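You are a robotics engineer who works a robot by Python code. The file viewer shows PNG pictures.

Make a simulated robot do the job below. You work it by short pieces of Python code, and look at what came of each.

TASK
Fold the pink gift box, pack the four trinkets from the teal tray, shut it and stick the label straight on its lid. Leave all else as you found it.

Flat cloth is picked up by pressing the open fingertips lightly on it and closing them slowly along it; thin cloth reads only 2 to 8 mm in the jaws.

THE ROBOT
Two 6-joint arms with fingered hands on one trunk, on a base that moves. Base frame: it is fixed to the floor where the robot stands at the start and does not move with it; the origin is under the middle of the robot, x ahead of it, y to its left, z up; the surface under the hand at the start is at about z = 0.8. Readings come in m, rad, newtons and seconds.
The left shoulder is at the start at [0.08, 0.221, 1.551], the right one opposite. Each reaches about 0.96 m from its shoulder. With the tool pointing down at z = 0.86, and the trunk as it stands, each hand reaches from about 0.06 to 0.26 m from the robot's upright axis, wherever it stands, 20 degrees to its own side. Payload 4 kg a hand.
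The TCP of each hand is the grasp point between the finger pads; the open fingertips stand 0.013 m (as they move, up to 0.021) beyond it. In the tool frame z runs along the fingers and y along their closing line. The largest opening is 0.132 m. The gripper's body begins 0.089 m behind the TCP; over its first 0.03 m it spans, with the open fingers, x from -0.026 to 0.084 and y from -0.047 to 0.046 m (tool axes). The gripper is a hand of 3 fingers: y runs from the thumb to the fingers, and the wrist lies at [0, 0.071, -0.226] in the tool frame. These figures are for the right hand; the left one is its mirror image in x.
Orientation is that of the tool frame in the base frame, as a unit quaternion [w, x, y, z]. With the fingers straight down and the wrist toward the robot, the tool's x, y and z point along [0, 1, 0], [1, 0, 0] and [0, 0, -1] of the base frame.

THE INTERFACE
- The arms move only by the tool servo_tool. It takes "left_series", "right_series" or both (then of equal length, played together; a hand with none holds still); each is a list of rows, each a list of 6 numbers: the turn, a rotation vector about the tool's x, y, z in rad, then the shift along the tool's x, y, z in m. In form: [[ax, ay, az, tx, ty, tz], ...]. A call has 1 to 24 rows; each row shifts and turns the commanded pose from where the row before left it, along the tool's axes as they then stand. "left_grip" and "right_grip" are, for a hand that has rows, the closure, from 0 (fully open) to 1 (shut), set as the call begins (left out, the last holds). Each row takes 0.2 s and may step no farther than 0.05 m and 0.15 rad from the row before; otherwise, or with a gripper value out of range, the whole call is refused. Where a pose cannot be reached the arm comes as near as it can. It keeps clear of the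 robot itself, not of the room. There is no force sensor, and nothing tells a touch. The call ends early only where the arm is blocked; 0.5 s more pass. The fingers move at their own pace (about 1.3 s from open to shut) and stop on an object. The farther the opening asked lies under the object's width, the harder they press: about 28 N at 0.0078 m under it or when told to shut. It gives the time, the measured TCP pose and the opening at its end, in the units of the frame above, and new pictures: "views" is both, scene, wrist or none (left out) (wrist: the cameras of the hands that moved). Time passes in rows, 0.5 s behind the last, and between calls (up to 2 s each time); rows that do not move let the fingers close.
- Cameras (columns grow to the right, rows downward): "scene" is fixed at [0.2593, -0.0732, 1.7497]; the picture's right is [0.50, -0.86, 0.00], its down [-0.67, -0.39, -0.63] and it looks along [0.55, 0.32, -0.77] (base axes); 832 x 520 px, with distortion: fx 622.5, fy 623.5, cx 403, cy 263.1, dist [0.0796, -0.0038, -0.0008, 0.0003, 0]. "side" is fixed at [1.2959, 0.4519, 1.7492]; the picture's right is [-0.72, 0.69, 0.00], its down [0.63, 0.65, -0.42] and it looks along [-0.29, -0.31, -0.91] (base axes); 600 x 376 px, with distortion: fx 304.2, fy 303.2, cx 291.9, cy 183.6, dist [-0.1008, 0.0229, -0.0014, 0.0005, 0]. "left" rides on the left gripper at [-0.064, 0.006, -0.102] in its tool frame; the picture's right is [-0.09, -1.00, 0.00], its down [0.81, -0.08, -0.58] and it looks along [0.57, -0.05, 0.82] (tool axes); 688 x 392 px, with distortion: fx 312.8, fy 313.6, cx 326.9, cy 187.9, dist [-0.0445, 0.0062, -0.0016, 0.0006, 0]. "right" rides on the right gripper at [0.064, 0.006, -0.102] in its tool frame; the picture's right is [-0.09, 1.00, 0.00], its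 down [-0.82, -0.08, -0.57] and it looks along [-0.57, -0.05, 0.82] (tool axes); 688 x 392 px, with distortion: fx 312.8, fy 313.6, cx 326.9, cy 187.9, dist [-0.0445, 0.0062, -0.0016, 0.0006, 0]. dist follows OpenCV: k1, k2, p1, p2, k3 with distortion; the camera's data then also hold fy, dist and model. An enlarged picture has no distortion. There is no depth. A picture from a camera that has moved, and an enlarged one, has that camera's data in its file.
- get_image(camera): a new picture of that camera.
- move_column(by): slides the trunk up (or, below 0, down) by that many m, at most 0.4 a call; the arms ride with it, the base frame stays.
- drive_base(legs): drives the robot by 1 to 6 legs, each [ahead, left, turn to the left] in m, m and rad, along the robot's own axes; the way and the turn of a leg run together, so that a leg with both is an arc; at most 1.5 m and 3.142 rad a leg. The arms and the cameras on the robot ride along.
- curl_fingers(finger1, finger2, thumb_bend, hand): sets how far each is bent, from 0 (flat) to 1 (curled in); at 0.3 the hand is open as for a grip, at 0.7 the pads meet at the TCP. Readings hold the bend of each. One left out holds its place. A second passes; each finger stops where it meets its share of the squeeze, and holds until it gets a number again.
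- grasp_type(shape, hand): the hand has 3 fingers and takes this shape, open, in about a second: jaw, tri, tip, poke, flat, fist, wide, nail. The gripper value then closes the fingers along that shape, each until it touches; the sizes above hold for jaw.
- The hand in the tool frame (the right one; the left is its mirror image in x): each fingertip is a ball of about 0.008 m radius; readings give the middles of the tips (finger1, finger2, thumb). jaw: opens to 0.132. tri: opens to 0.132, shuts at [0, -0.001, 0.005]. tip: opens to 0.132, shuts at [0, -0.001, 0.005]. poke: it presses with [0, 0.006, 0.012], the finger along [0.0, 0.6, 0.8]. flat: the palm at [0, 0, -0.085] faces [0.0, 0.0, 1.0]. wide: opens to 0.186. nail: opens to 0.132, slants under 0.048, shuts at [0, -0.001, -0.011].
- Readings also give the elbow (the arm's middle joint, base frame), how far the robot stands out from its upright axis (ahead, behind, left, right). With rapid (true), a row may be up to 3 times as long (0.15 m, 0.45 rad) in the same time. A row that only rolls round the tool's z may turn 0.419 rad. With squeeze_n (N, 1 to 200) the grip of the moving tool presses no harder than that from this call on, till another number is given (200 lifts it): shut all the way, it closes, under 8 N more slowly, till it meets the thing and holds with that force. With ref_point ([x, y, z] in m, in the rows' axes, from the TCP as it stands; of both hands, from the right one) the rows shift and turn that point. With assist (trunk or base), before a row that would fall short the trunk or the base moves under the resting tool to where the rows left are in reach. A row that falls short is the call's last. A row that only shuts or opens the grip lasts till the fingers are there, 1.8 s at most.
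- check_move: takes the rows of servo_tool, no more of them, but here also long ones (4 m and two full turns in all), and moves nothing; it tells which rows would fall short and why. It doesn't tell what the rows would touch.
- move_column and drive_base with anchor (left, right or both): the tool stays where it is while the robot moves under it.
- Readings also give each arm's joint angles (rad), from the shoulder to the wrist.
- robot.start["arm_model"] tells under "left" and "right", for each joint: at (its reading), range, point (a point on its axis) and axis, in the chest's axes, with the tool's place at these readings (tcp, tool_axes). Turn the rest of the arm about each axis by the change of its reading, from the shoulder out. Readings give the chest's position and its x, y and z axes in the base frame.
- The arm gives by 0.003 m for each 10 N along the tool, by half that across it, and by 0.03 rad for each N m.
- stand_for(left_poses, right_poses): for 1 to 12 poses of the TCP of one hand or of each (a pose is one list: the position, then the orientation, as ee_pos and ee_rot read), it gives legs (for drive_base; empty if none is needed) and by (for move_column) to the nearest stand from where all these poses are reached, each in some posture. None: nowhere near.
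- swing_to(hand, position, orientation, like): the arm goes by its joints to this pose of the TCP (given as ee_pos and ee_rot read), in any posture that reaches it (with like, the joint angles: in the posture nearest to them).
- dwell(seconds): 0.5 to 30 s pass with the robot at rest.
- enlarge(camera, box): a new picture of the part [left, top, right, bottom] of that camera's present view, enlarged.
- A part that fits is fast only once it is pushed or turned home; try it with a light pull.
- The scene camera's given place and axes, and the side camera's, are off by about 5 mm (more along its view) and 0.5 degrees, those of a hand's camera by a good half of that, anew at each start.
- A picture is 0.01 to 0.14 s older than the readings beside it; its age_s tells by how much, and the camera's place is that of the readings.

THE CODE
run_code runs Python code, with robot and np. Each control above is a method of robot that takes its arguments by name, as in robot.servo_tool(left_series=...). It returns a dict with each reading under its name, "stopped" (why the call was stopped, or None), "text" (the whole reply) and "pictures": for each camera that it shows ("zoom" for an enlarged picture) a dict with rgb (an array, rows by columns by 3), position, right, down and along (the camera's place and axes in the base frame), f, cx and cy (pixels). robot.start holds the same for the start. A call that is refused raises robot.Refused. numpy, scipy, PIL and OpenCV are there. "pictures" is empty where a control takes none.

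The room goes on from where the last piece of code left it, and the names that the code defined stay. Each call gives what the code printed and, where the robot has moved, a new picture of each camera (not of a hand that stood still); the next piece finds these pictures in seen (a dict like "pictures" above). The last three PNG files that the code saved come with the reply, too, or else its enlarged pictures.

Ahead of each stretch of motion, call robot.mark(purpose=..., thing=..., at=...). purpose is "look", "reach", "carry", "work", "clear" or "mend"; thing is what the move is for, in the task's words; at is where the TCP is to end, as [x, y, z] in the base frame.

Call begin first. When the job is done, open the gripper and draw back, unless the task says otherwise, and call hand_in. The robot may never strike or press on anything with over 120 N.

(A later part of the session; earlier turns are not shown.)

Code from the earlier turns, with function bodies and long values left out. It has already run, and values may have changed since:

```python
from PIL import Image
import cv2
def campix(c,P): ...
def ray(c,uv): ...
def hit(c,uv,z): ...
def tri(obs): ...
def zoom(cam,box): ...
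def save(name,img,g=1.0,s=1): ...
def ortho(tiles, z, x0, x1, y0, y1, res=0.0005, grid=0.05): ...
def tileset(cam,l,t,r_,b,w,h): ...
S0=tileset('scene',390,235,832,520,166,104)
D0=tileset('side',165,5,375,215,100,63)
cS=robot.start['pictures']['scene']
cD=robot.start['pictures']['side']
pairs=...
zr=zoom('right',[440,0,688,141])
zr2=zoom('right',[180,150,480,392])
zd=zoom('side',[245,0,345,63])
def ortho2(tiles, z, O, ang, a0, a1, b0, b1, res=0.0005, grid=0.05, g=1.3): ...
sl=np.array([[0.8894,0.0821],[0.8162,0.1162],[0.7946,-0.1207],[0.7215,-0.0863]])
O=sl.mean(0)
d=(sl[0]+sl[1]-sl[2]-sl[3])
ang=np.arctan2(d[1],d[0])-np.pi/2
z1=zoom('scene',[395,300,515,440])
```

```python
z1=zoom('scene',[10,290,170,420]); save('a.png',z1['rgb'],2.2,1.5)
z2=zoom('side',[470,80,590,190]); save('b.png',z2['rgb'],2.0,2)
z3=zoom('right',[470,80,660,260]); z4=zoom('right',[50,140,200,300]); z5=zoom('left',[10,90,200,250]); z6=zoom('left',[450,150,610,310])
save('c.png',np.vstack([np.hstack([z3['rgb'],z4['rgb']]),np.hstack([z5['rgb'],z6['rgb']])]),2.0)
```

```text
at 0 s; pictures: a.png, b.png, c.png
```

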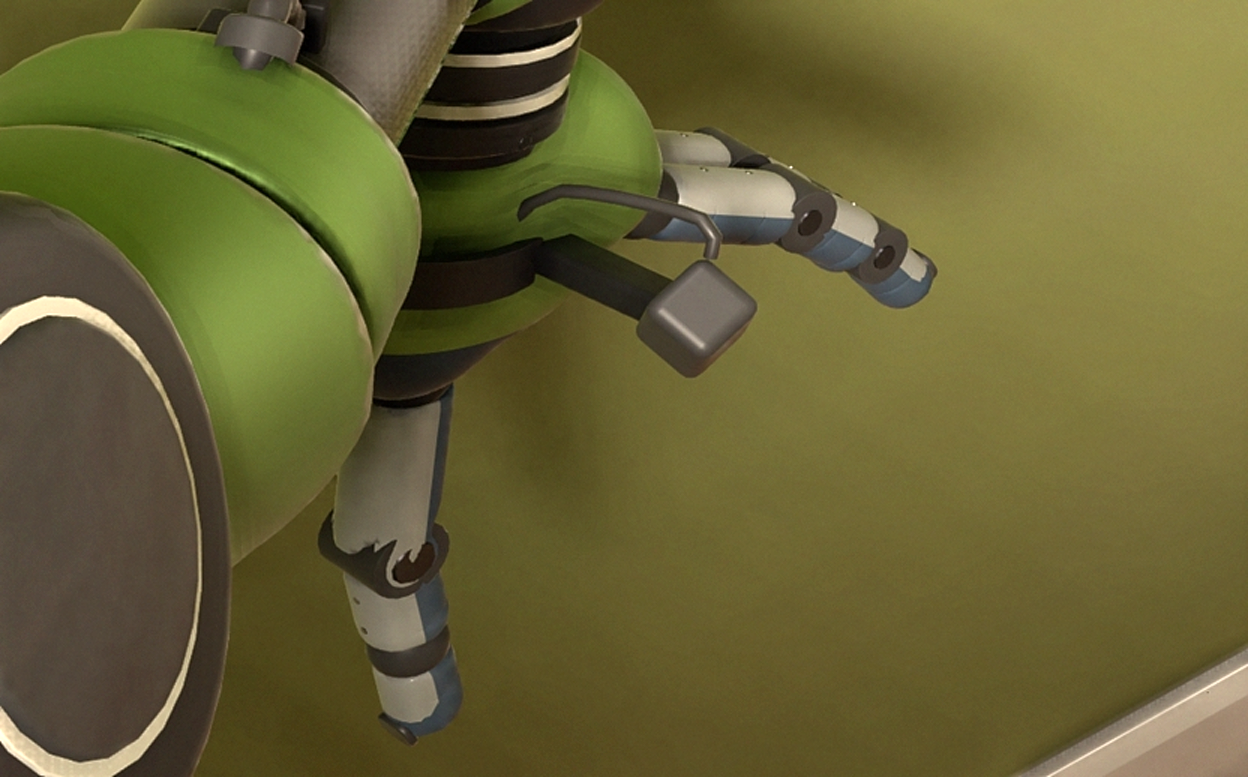

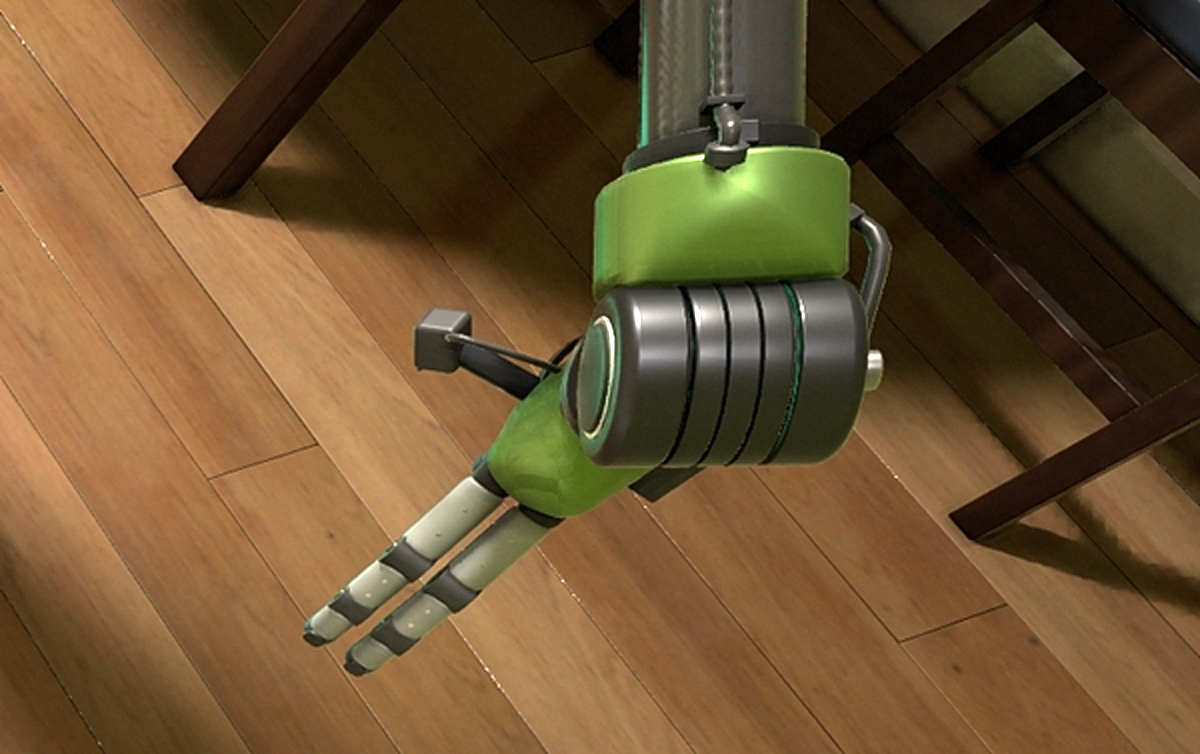

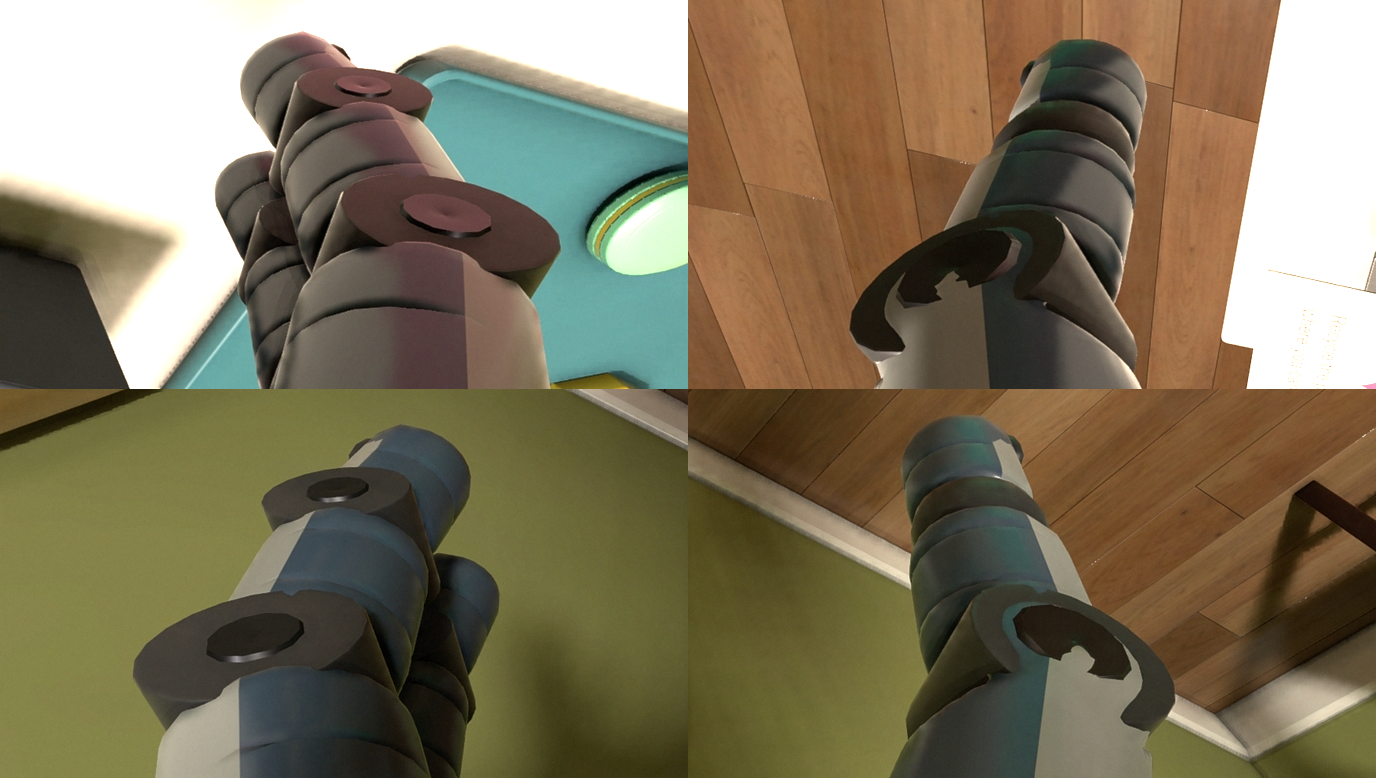

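```python
from scipy.spatial.transform import Rotation as Rot, Slerp
from scipy.optimize import least_squares
np.set_printoptions(precision=4,suppress=True,linewidth=160)
AM=robot.start['arm_model']
ST=dict(robot.start)
def q2R(q): return Rot.from_quat([q[1],q[2],q[3],q[0]]).as_matrix()
def R2q(R):
    q=Rot.from_matrix(R).as_quat(); return [float(q[3]),float(q[0]),float(q[1]),float(q[2])]
def rod(a,t):
    K=np.array([[0,-a[2],a[1]],[a[2],0,-a[0]],[-a[1],a[0],0]]); return np.eye(3)+np.sin(t)*K+(1-np.cos(t))*K@K
JI=[0,1,3,4,5,6]
MOD={}
for h in AM:
    m=AM[h]; ax=[np.array(m['axis'][i])/np.linalg.norm(m['axis'][i]) for i in JI]
    MOD[h]=dict(at=np.array(m['at'])[JI],rng=np.array(m['range'])[JI],pt=np.array(m['point'])[JI],ax=ax,tcp=np.array(m['tcp']),R=Rot.from_matrix(np.array(m['tool_axes']).T).as_matrix())
def fk(h,q,full=False):
    m=MOD[h]; R=np.eye(3); t=np.zeros(3); pts=[];axs=[]
    for i in range(6):
        pts.append(R@m['pt'][i]+t); axs.append(R@m['ax'][i])
        Ri=rod(m['ax'][i],q[i]-m['at'][i]); ti=m['pt'][i]-Ri@m['pt'][i]
        t=R@ti+t; R=R@Ri
    p=R@m['tcp']+t; Rt=R@m['R']
    return (p,Rt,np.array(pts),np.array(axs)) if full else (p,Rt)
def ik(h,p,R,q0,lim=True,it=60):
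    q=np.array(q0,float); rng=MOD[h]['rng']
    for k in range(it):
        pp,RR,pts,axs=fk(h,q,True)
        e=np.r_[p-pp,0.3*Rot.from_matrix(R@RR.T).as_rotvec()]
        if np.linalg.norm(e)<1e-5: break
        J=np.vstack([np.cross(axs,pp-pts).T,0.3*axs.T])
        dq=J.T@np.linalg.solve(J@J.T+1e-5*np.eye(6),e)
        s=np.abs(dq).max()
        if s>0.3: dq*=0.3/s
        q=q+dq
        if lim: q=np.clip(q,rng[:,0],rng[:,1])
    return q,np.linalg.norm(e)
cp=np.array(ST['chest position']); cA=np.array(ST['chest axes']).T
for h in ['left','right']:
    p,R=fk(h,np.array(ST[h+'_joint angles'])[JI]); print(h,cp+cA@p,ST[h+'_ee_pos'])
    P=MOD[h]['pt']; print(np.linalg.norm(P[2]-P[1]),np.linalg.norm(P[4]-P[2]))
# project tip centres for calibration check
def tipsW(s,h):
    return np.array(s[h+'_ee_pos'])+np.array(s[h+'_fingertips'])@q2R(s[h+'_ee_rot']).T
def mark(c,P,r=0.008,col=(255,255,0),img=None,g=1.0,s=1):
    im=np.clip(c['rgb']*float(g),0,255).astype(np.uint8) if img is None else img
    if img is None and s!=1: im=cv2.resize(im,None,fx=s,fy=s,interpolation=cv2.INTER_CUBIC)
    P=np.atleast_2d(P)
    for p,uv in zip(P,campix(c,P)):
        d=(p-c['position'])@c['along']
        if d<=0: continue
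        uv=(uv+0.5)*s-0.5
        cv2.circle(im,(int(uv[0]*16),int(uv[1]*16)),int(max(1,r*c['f']/d*s)*16),col,1,cv2.LINE_AA,4)
    return im
Image.fromarray(mark(z1,tipsW(ST,'left'),g=2.2,s=1.5)).save('a.png')
Image.fromarray(np.vstack([mark(z2,tipsW(ST,'left'),g=2,s=1.5),mark(zd,tipsW(ST,'right'),g=2,s=1.5)])).save('b.png')
Image.fromarray(np.vstack([np.hstack([mark(z3,tipsW(ST,'right'),g=2),mark(z4,tipsW(ST,'right'),g=2)]),np.hstack([mark(z5,tipsW(ST,'left'),g=2),mark(z6,tipsW(ST,'left'),g=2)])])).save('c.png')
```

```text
left [0.4389 0.5939 0.9003] [0.4421, 0.5947, 0.898]
0.37691383630745107 0.3440874888745593
right [ 0.5538 -0.2664  0.8996] [0.5584, -0.2648, 0.898]
0.37692939657182484 0.34407727329772886
at 0 s; pictures: a.png, b.png, c.png
```

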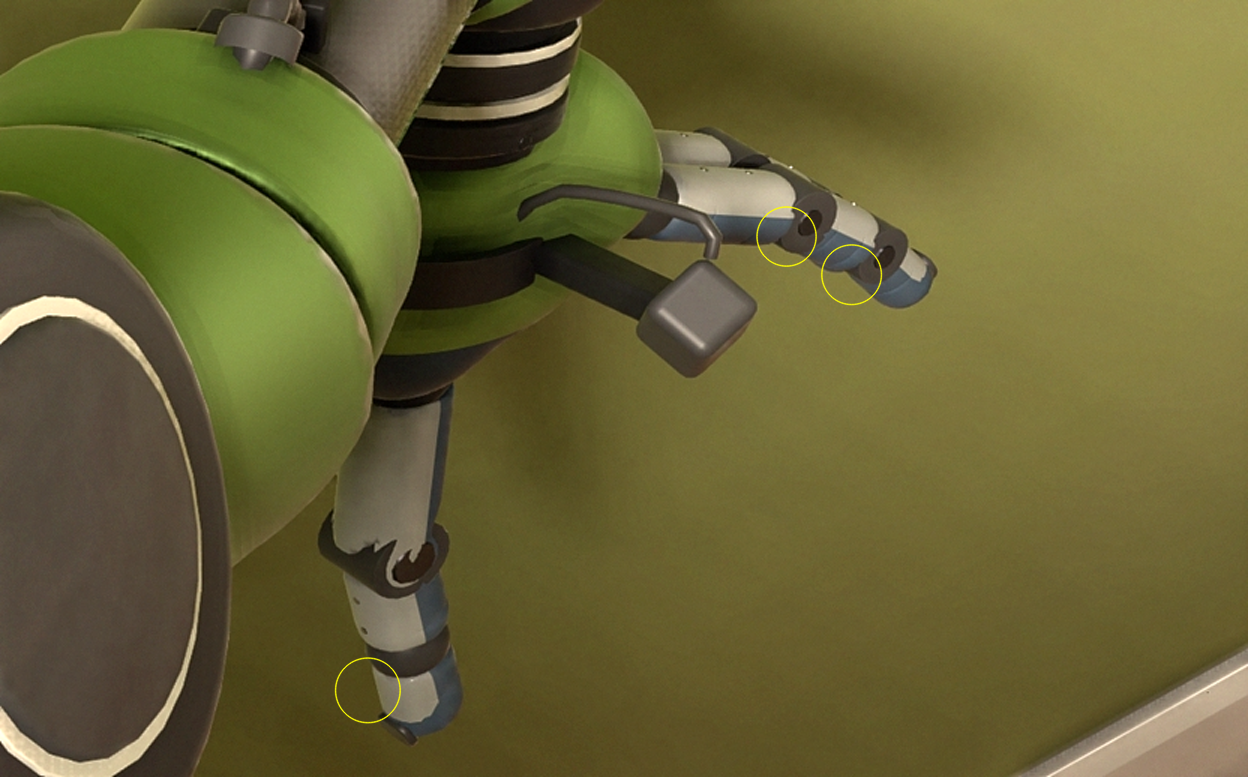

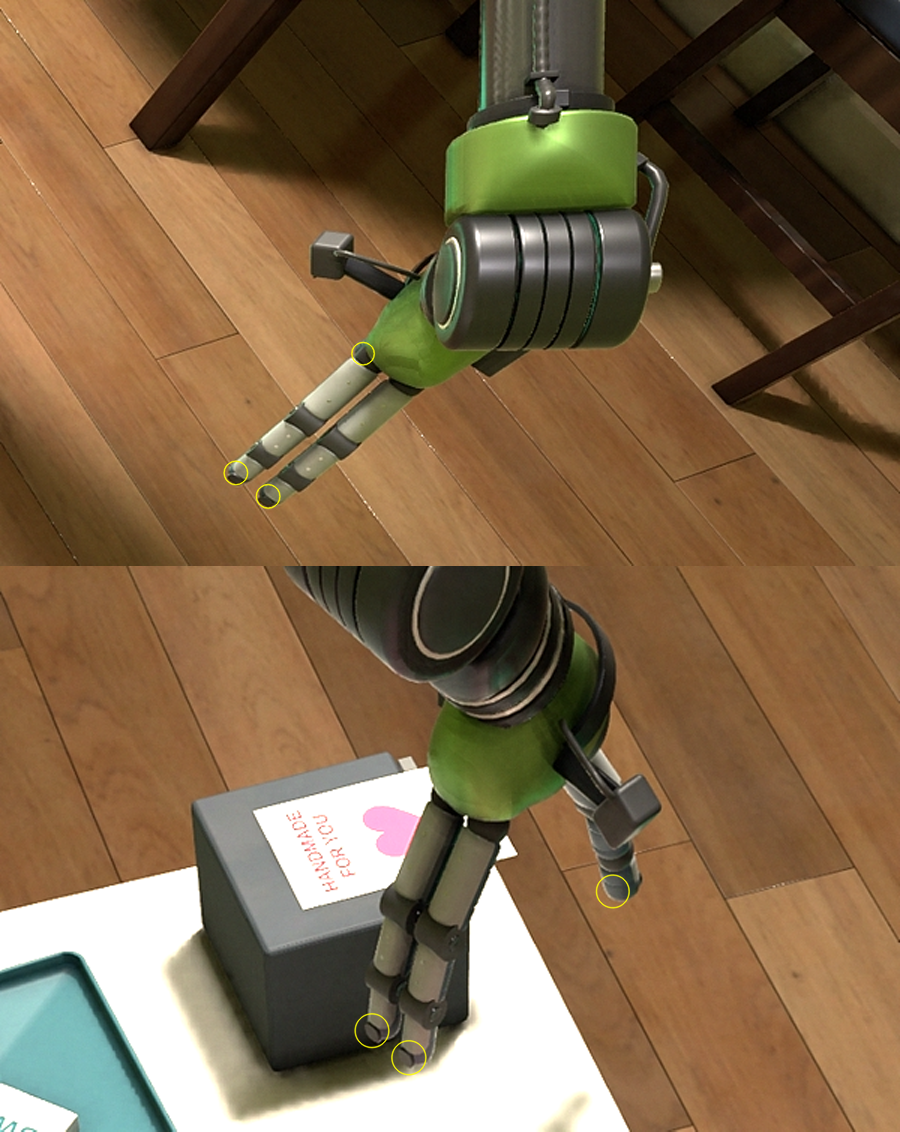

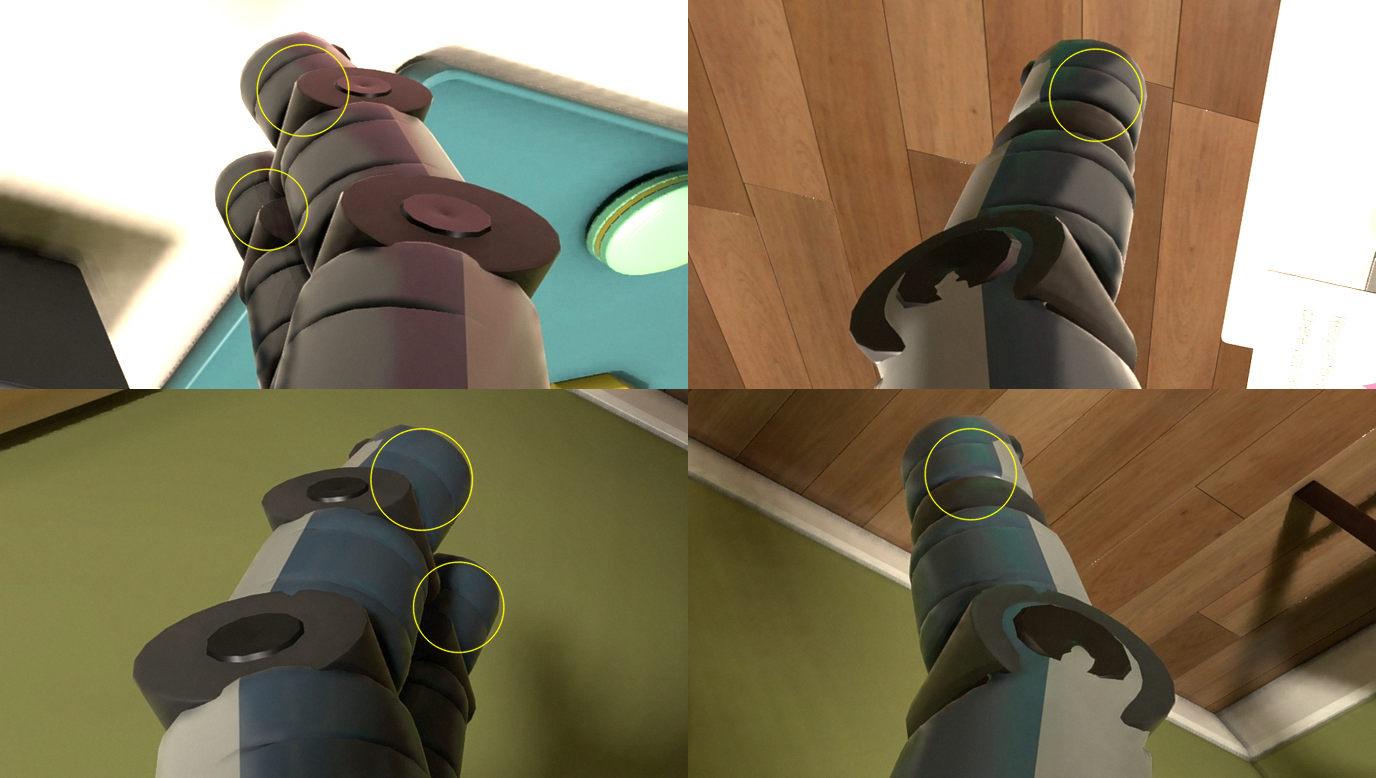

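```python
def crop(c,P,half,s,g=2.0):
    uv=campix(c,P)[0]; 
    M=np.array([[s,0,half*s-uv[0]*s],[0,s,half*s-uv[1]*s]])
    return np.clip(cv2.warpAffine(c['rgb'],M,(2*half*s,2*half*s),flags=cv2.INTER_CUBIC)*g,0,255).astype(np.uint8)
def zoomat(cam,c,P,k=6):
    Wd,Hd={'scene':(832,520),'side':(600,376)}.get(cam,(688,392))
    uv=campix(c,P)[0]; w=Wd/k;h=Hd/k
    l=np.clip(uv[0]-w/2,0,Wd-w);t=np.clip(uv[1]-h/2,0,Hd-h)
    return zoom(cam,[l,t,l+w,t+h])
tl=tipsW(ST,'left'); tr=tipsW(ST,'right')
zs1=zoomat('scene',cS,tl[0]); zs2=zoomat('scene',cS,tl[2]); zd1=zoomat('side',cD,tl[0]); zd2=zoomat('side',cD,tr[0])
off=cS['right']*0.014
a=np.hstack([crop(zs1,tl[0]+off,60,6,2.5),crop(zs2,tl[2]+off,60,6,2.5)])
b=np.hstack([crop(zd1,tl[0],40,9),crop(zd2,tr[0],40,9,1.5)])
Image.fromarray(np.vstack([a,b])).save('a.png')
zz=zoom('side',[180,30,290,100]); save('b.png',zz['rgb'],1.1,2)
zt=zoom('right',[560,90,688,320]); save('c.png',zt['rgb'],1.3,2)
```

```text
at 0 s; pictures: a.png, b.png, c.png
```

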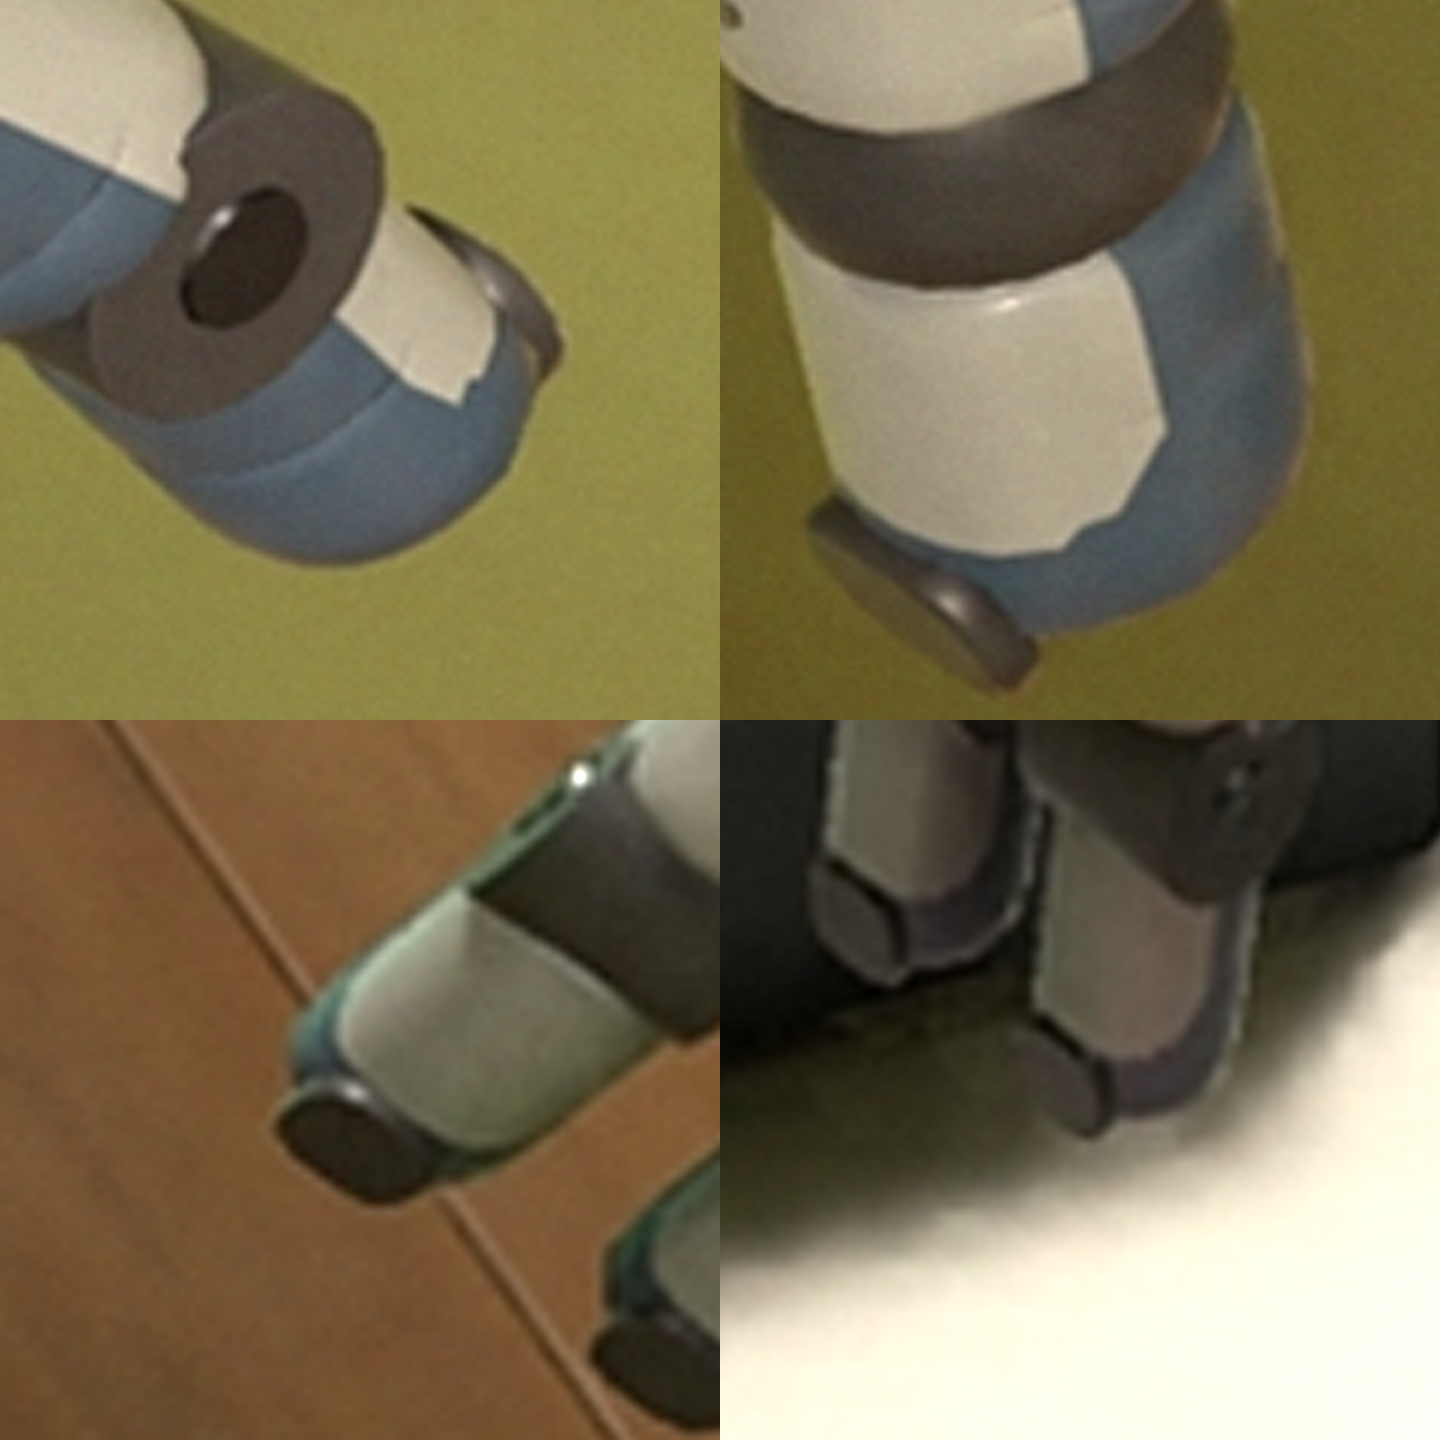

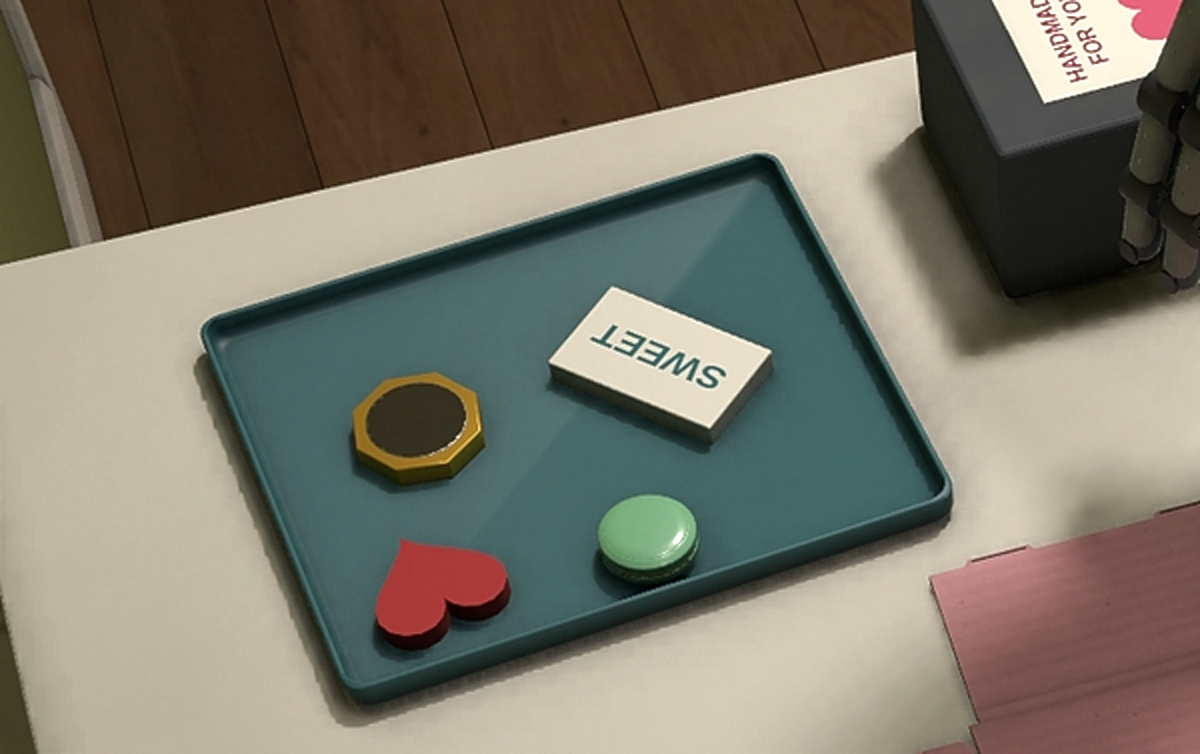

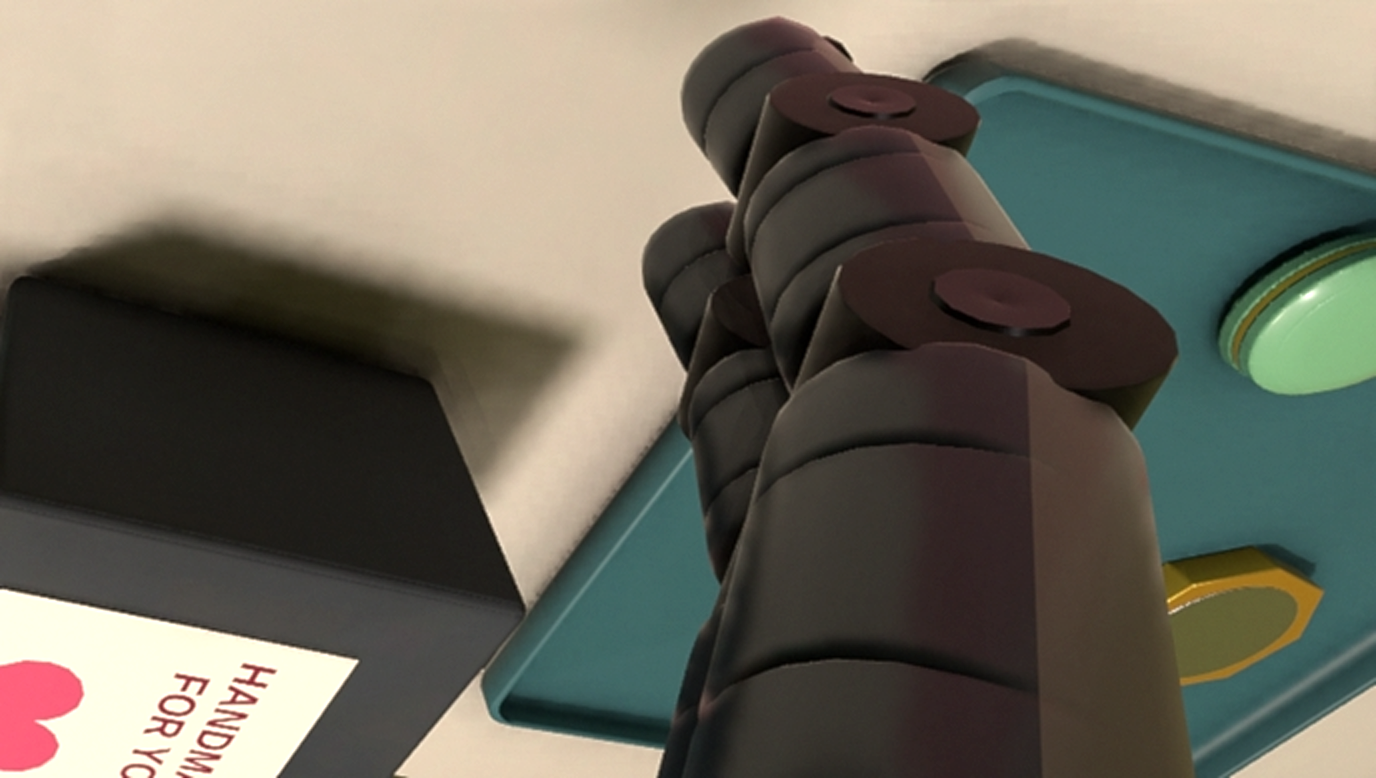

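```python
CAL={k:np.zeros(6) for k in ['scene','side','left','right']}
def corr(c,name,x=None):
    x=CAL[name] if x is None else x
    A=np.stack([c['right'],c['down'],c['along']],1)
    U,_,Vt=np.linalg.svd(A); A=U@Vt
    A2=A@Rot.from_rotvec(x[3:]).as_matrix()
    d=dict(c); d['position']=c['position']+A@x[:3]; d['right'],d['down'],d['along']=A2.T
    return d
def nr(c): return {k:v for k,v in c.items() if k!='rgb'}
OBS=[]  # (camname, cam, uv, pointname or xyz, sigma_px)
for k,(a,b) in pairs.items():
    Pa=[1.05-a[1]*.0005,0.4-a[0]*.0005,0.8]; Pb=[1.05-b[1]*.0006,0.4-b[0]*.0006,0.8]
    OBS.append(('scene',nr(cS),campix(cS,Pa)[0],'F'+k,0.5)); OBS.append(('side',nr(cD),campix(cD,Pb)[0],'F'+k,0.3))
OBS.append(('right',nr(zr),(530,206),'FinnerRB',1.5))
for n,a,b in [('labFL',(455,222),(202,229)),('labFR',(389,316),(168,163)),('labNL',(170,163),(344,193))]:
    OBS.append(('right',nr(zr2),a,n,1.5)); OBS.append(('side',nr(zd),b,n,1))
OBS.append(('right',nr(zt),(1323/2,594/2),'octA',2))
OBS.pop()
# fingertips
OBS+= [('right',nr(z3),(287,78),tr[0],5),('right',nr(z3),(256,192),tr[1],5),('right',nr(z4),(405,89),tr[2],6),
       ('left',nr(z5),(423,473-389),tl[0],5),('left',nr(z5),(458,595-389),tl[1],5),('left',nr(z6),(954-688,467-389),tl[2],6)]
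OBS+= [('scene',nr(z1),(904/1.5,277/1.5),tl[0],3),('scene',nr(z1),(424/1.5,703/1.5),tl[2],3)]
OBS+= [('side',nr(z2),(238/1.5,468/1.5),tl[0],2),('side',nr(z2),(272/1.5,491/1.5),tl[1],2),
       ('side',nr(zd),(379/1.5,(1029-566)/1.5),tr[1],2),('side',nr(zd),(416/1.5,(1054-566)/1.5),tr[0],2),('side',nr(zd),(620/1.5,(885-566)/1.5),tr[2],2)]
def BA(extra=None,verbose=True):
    names=sorted({o[3] for o in OBS if isinstance(o[3],str)})
    P0=[]
    for n in names:
        ob=[(corr(o[1],o[0]),o[2]) for o in OBS if isinstance(o[3],str) and o[3]==n]
        P0.append(tri(ob)[0] if len(ob)>1 else hit(ob[0][0],ob[0][1],0.805))
    cams=list(CAL)
    x0=np.r_[np.concatenate([CAL[c] for c in cams]),np.ravel(P0),0.805]
    def res(x):
        C={c:x[6*i:6*i+6] for i,c in enumerate(cams)}; P=dict(zip(names,x[24:-1].reshape(-1,3))); r=[]
        for cn,c,uv,p,s in OBS:
            r+=list((campix(corr(c,cn,C[cn]),P[p] if isinstance(p,str) else p)[0]-uv)/s)
        for c in cams:
            k=1 if c in('scene','side') else 0.5
            r+=list(C[c][:3]/(np.array([.004,.004,.007])*k))+list(C[c][3:]/(0.007*k))
        for n in names:
            if n[0]=='F': r.append((P[n][2]-x[-1])/0.0004)
        if extra: r+=extra(P,x[-1])
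        return np.array(r)
    s=least_squares(res,x0,loss='soft_l1',x_scale=0.001)
    for i,c in enumerate(cams): CAL[c]=s.x[6*i:6*i+6]
    P=dict(zip(names,s.x[24:-1].reshape(-1,3)))
    if verbose:
        for c in cams: print(c,CAL[c])
        print('z',s.x[-1],'sd',np.sqrt(np.linalg.inv(s.jac.T@s.jac)[-1,-1]))
        rr=res(s.x)[:2*len(OBS)].reshape(-1,2)
        for o,e in zip(OBS,rr):
            if np.abs(e).max()>1.5: print(o[0],o[3],e)
    return P,s.x[-1]
PT,zF=BA()
for k,v in PT.items(): print(k,v)
sl=np.array([PT['Fslot'+k][:2] for k in ['LB','LF','RB','RF']])
O=sl.mean(0); d=(sl[0]+sl[1]-sl[2]-sl[3]); ang=np.arctan2(d[1],d[0])-np.pi/2
print(O,np.degrees(ang))
save('o2.png',ortho2([corr(t,'side') for t in [cD]+D0],zF,O,ang,-0.25,0.45,-0.6,0.35,res=0.0005))
```

```text
scene [-0.0017  0.0014  0.0034  0.0022 -0.0111  0.0052]
side [-0.0004  0.0013 -0.0014 -0.0013 -0.0019 -0.0017]
left [ 0.0012  0.0014 -0.0023 -0.0005  0.0006 -0.0007]
right [ 0.0012  0.0021 -0.0016 -0.002  -0.0001  0.0057]
z 0.804804172000089 sd 0.0011580577358004096
scene [0.5158 0.5823 0.8924] [-0.1932  1.8039]
side [ 0.6325 -0.278   0.8932] [-0.0735 -1.5118]
FfwL [0.7158 0.173  0.8047]
FfwR [ 0.6192 -0.0376  0.8048]
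FinnerLB [0.9843 0.2232 0.8048]
FinnerLF [0.8561 0.2826 0.8047]
FinnerRB [ 0.7551 -0.2728  0.8048]
FlidflapR [ 0.9793 -0.2662  0.8048]
FslotLB [0.8889 0.0891 0.8048]
FslotLF [0.8155 0.1231 0.8048]
FslotRB [ 0.7948 -0.114   0.8048]
FslotRF [ 0.7215 -0.0797  0.8049]
labFL [ 0.5946 -0.3738  0.8793]
labFR [ 0.5652 -0.4444  0.8798]
labNL [ 0.4899 -0.3296  0.8786]
[0.8052 0.0046] -24.858904473298978
at 0 s; pictures: o2.png
```

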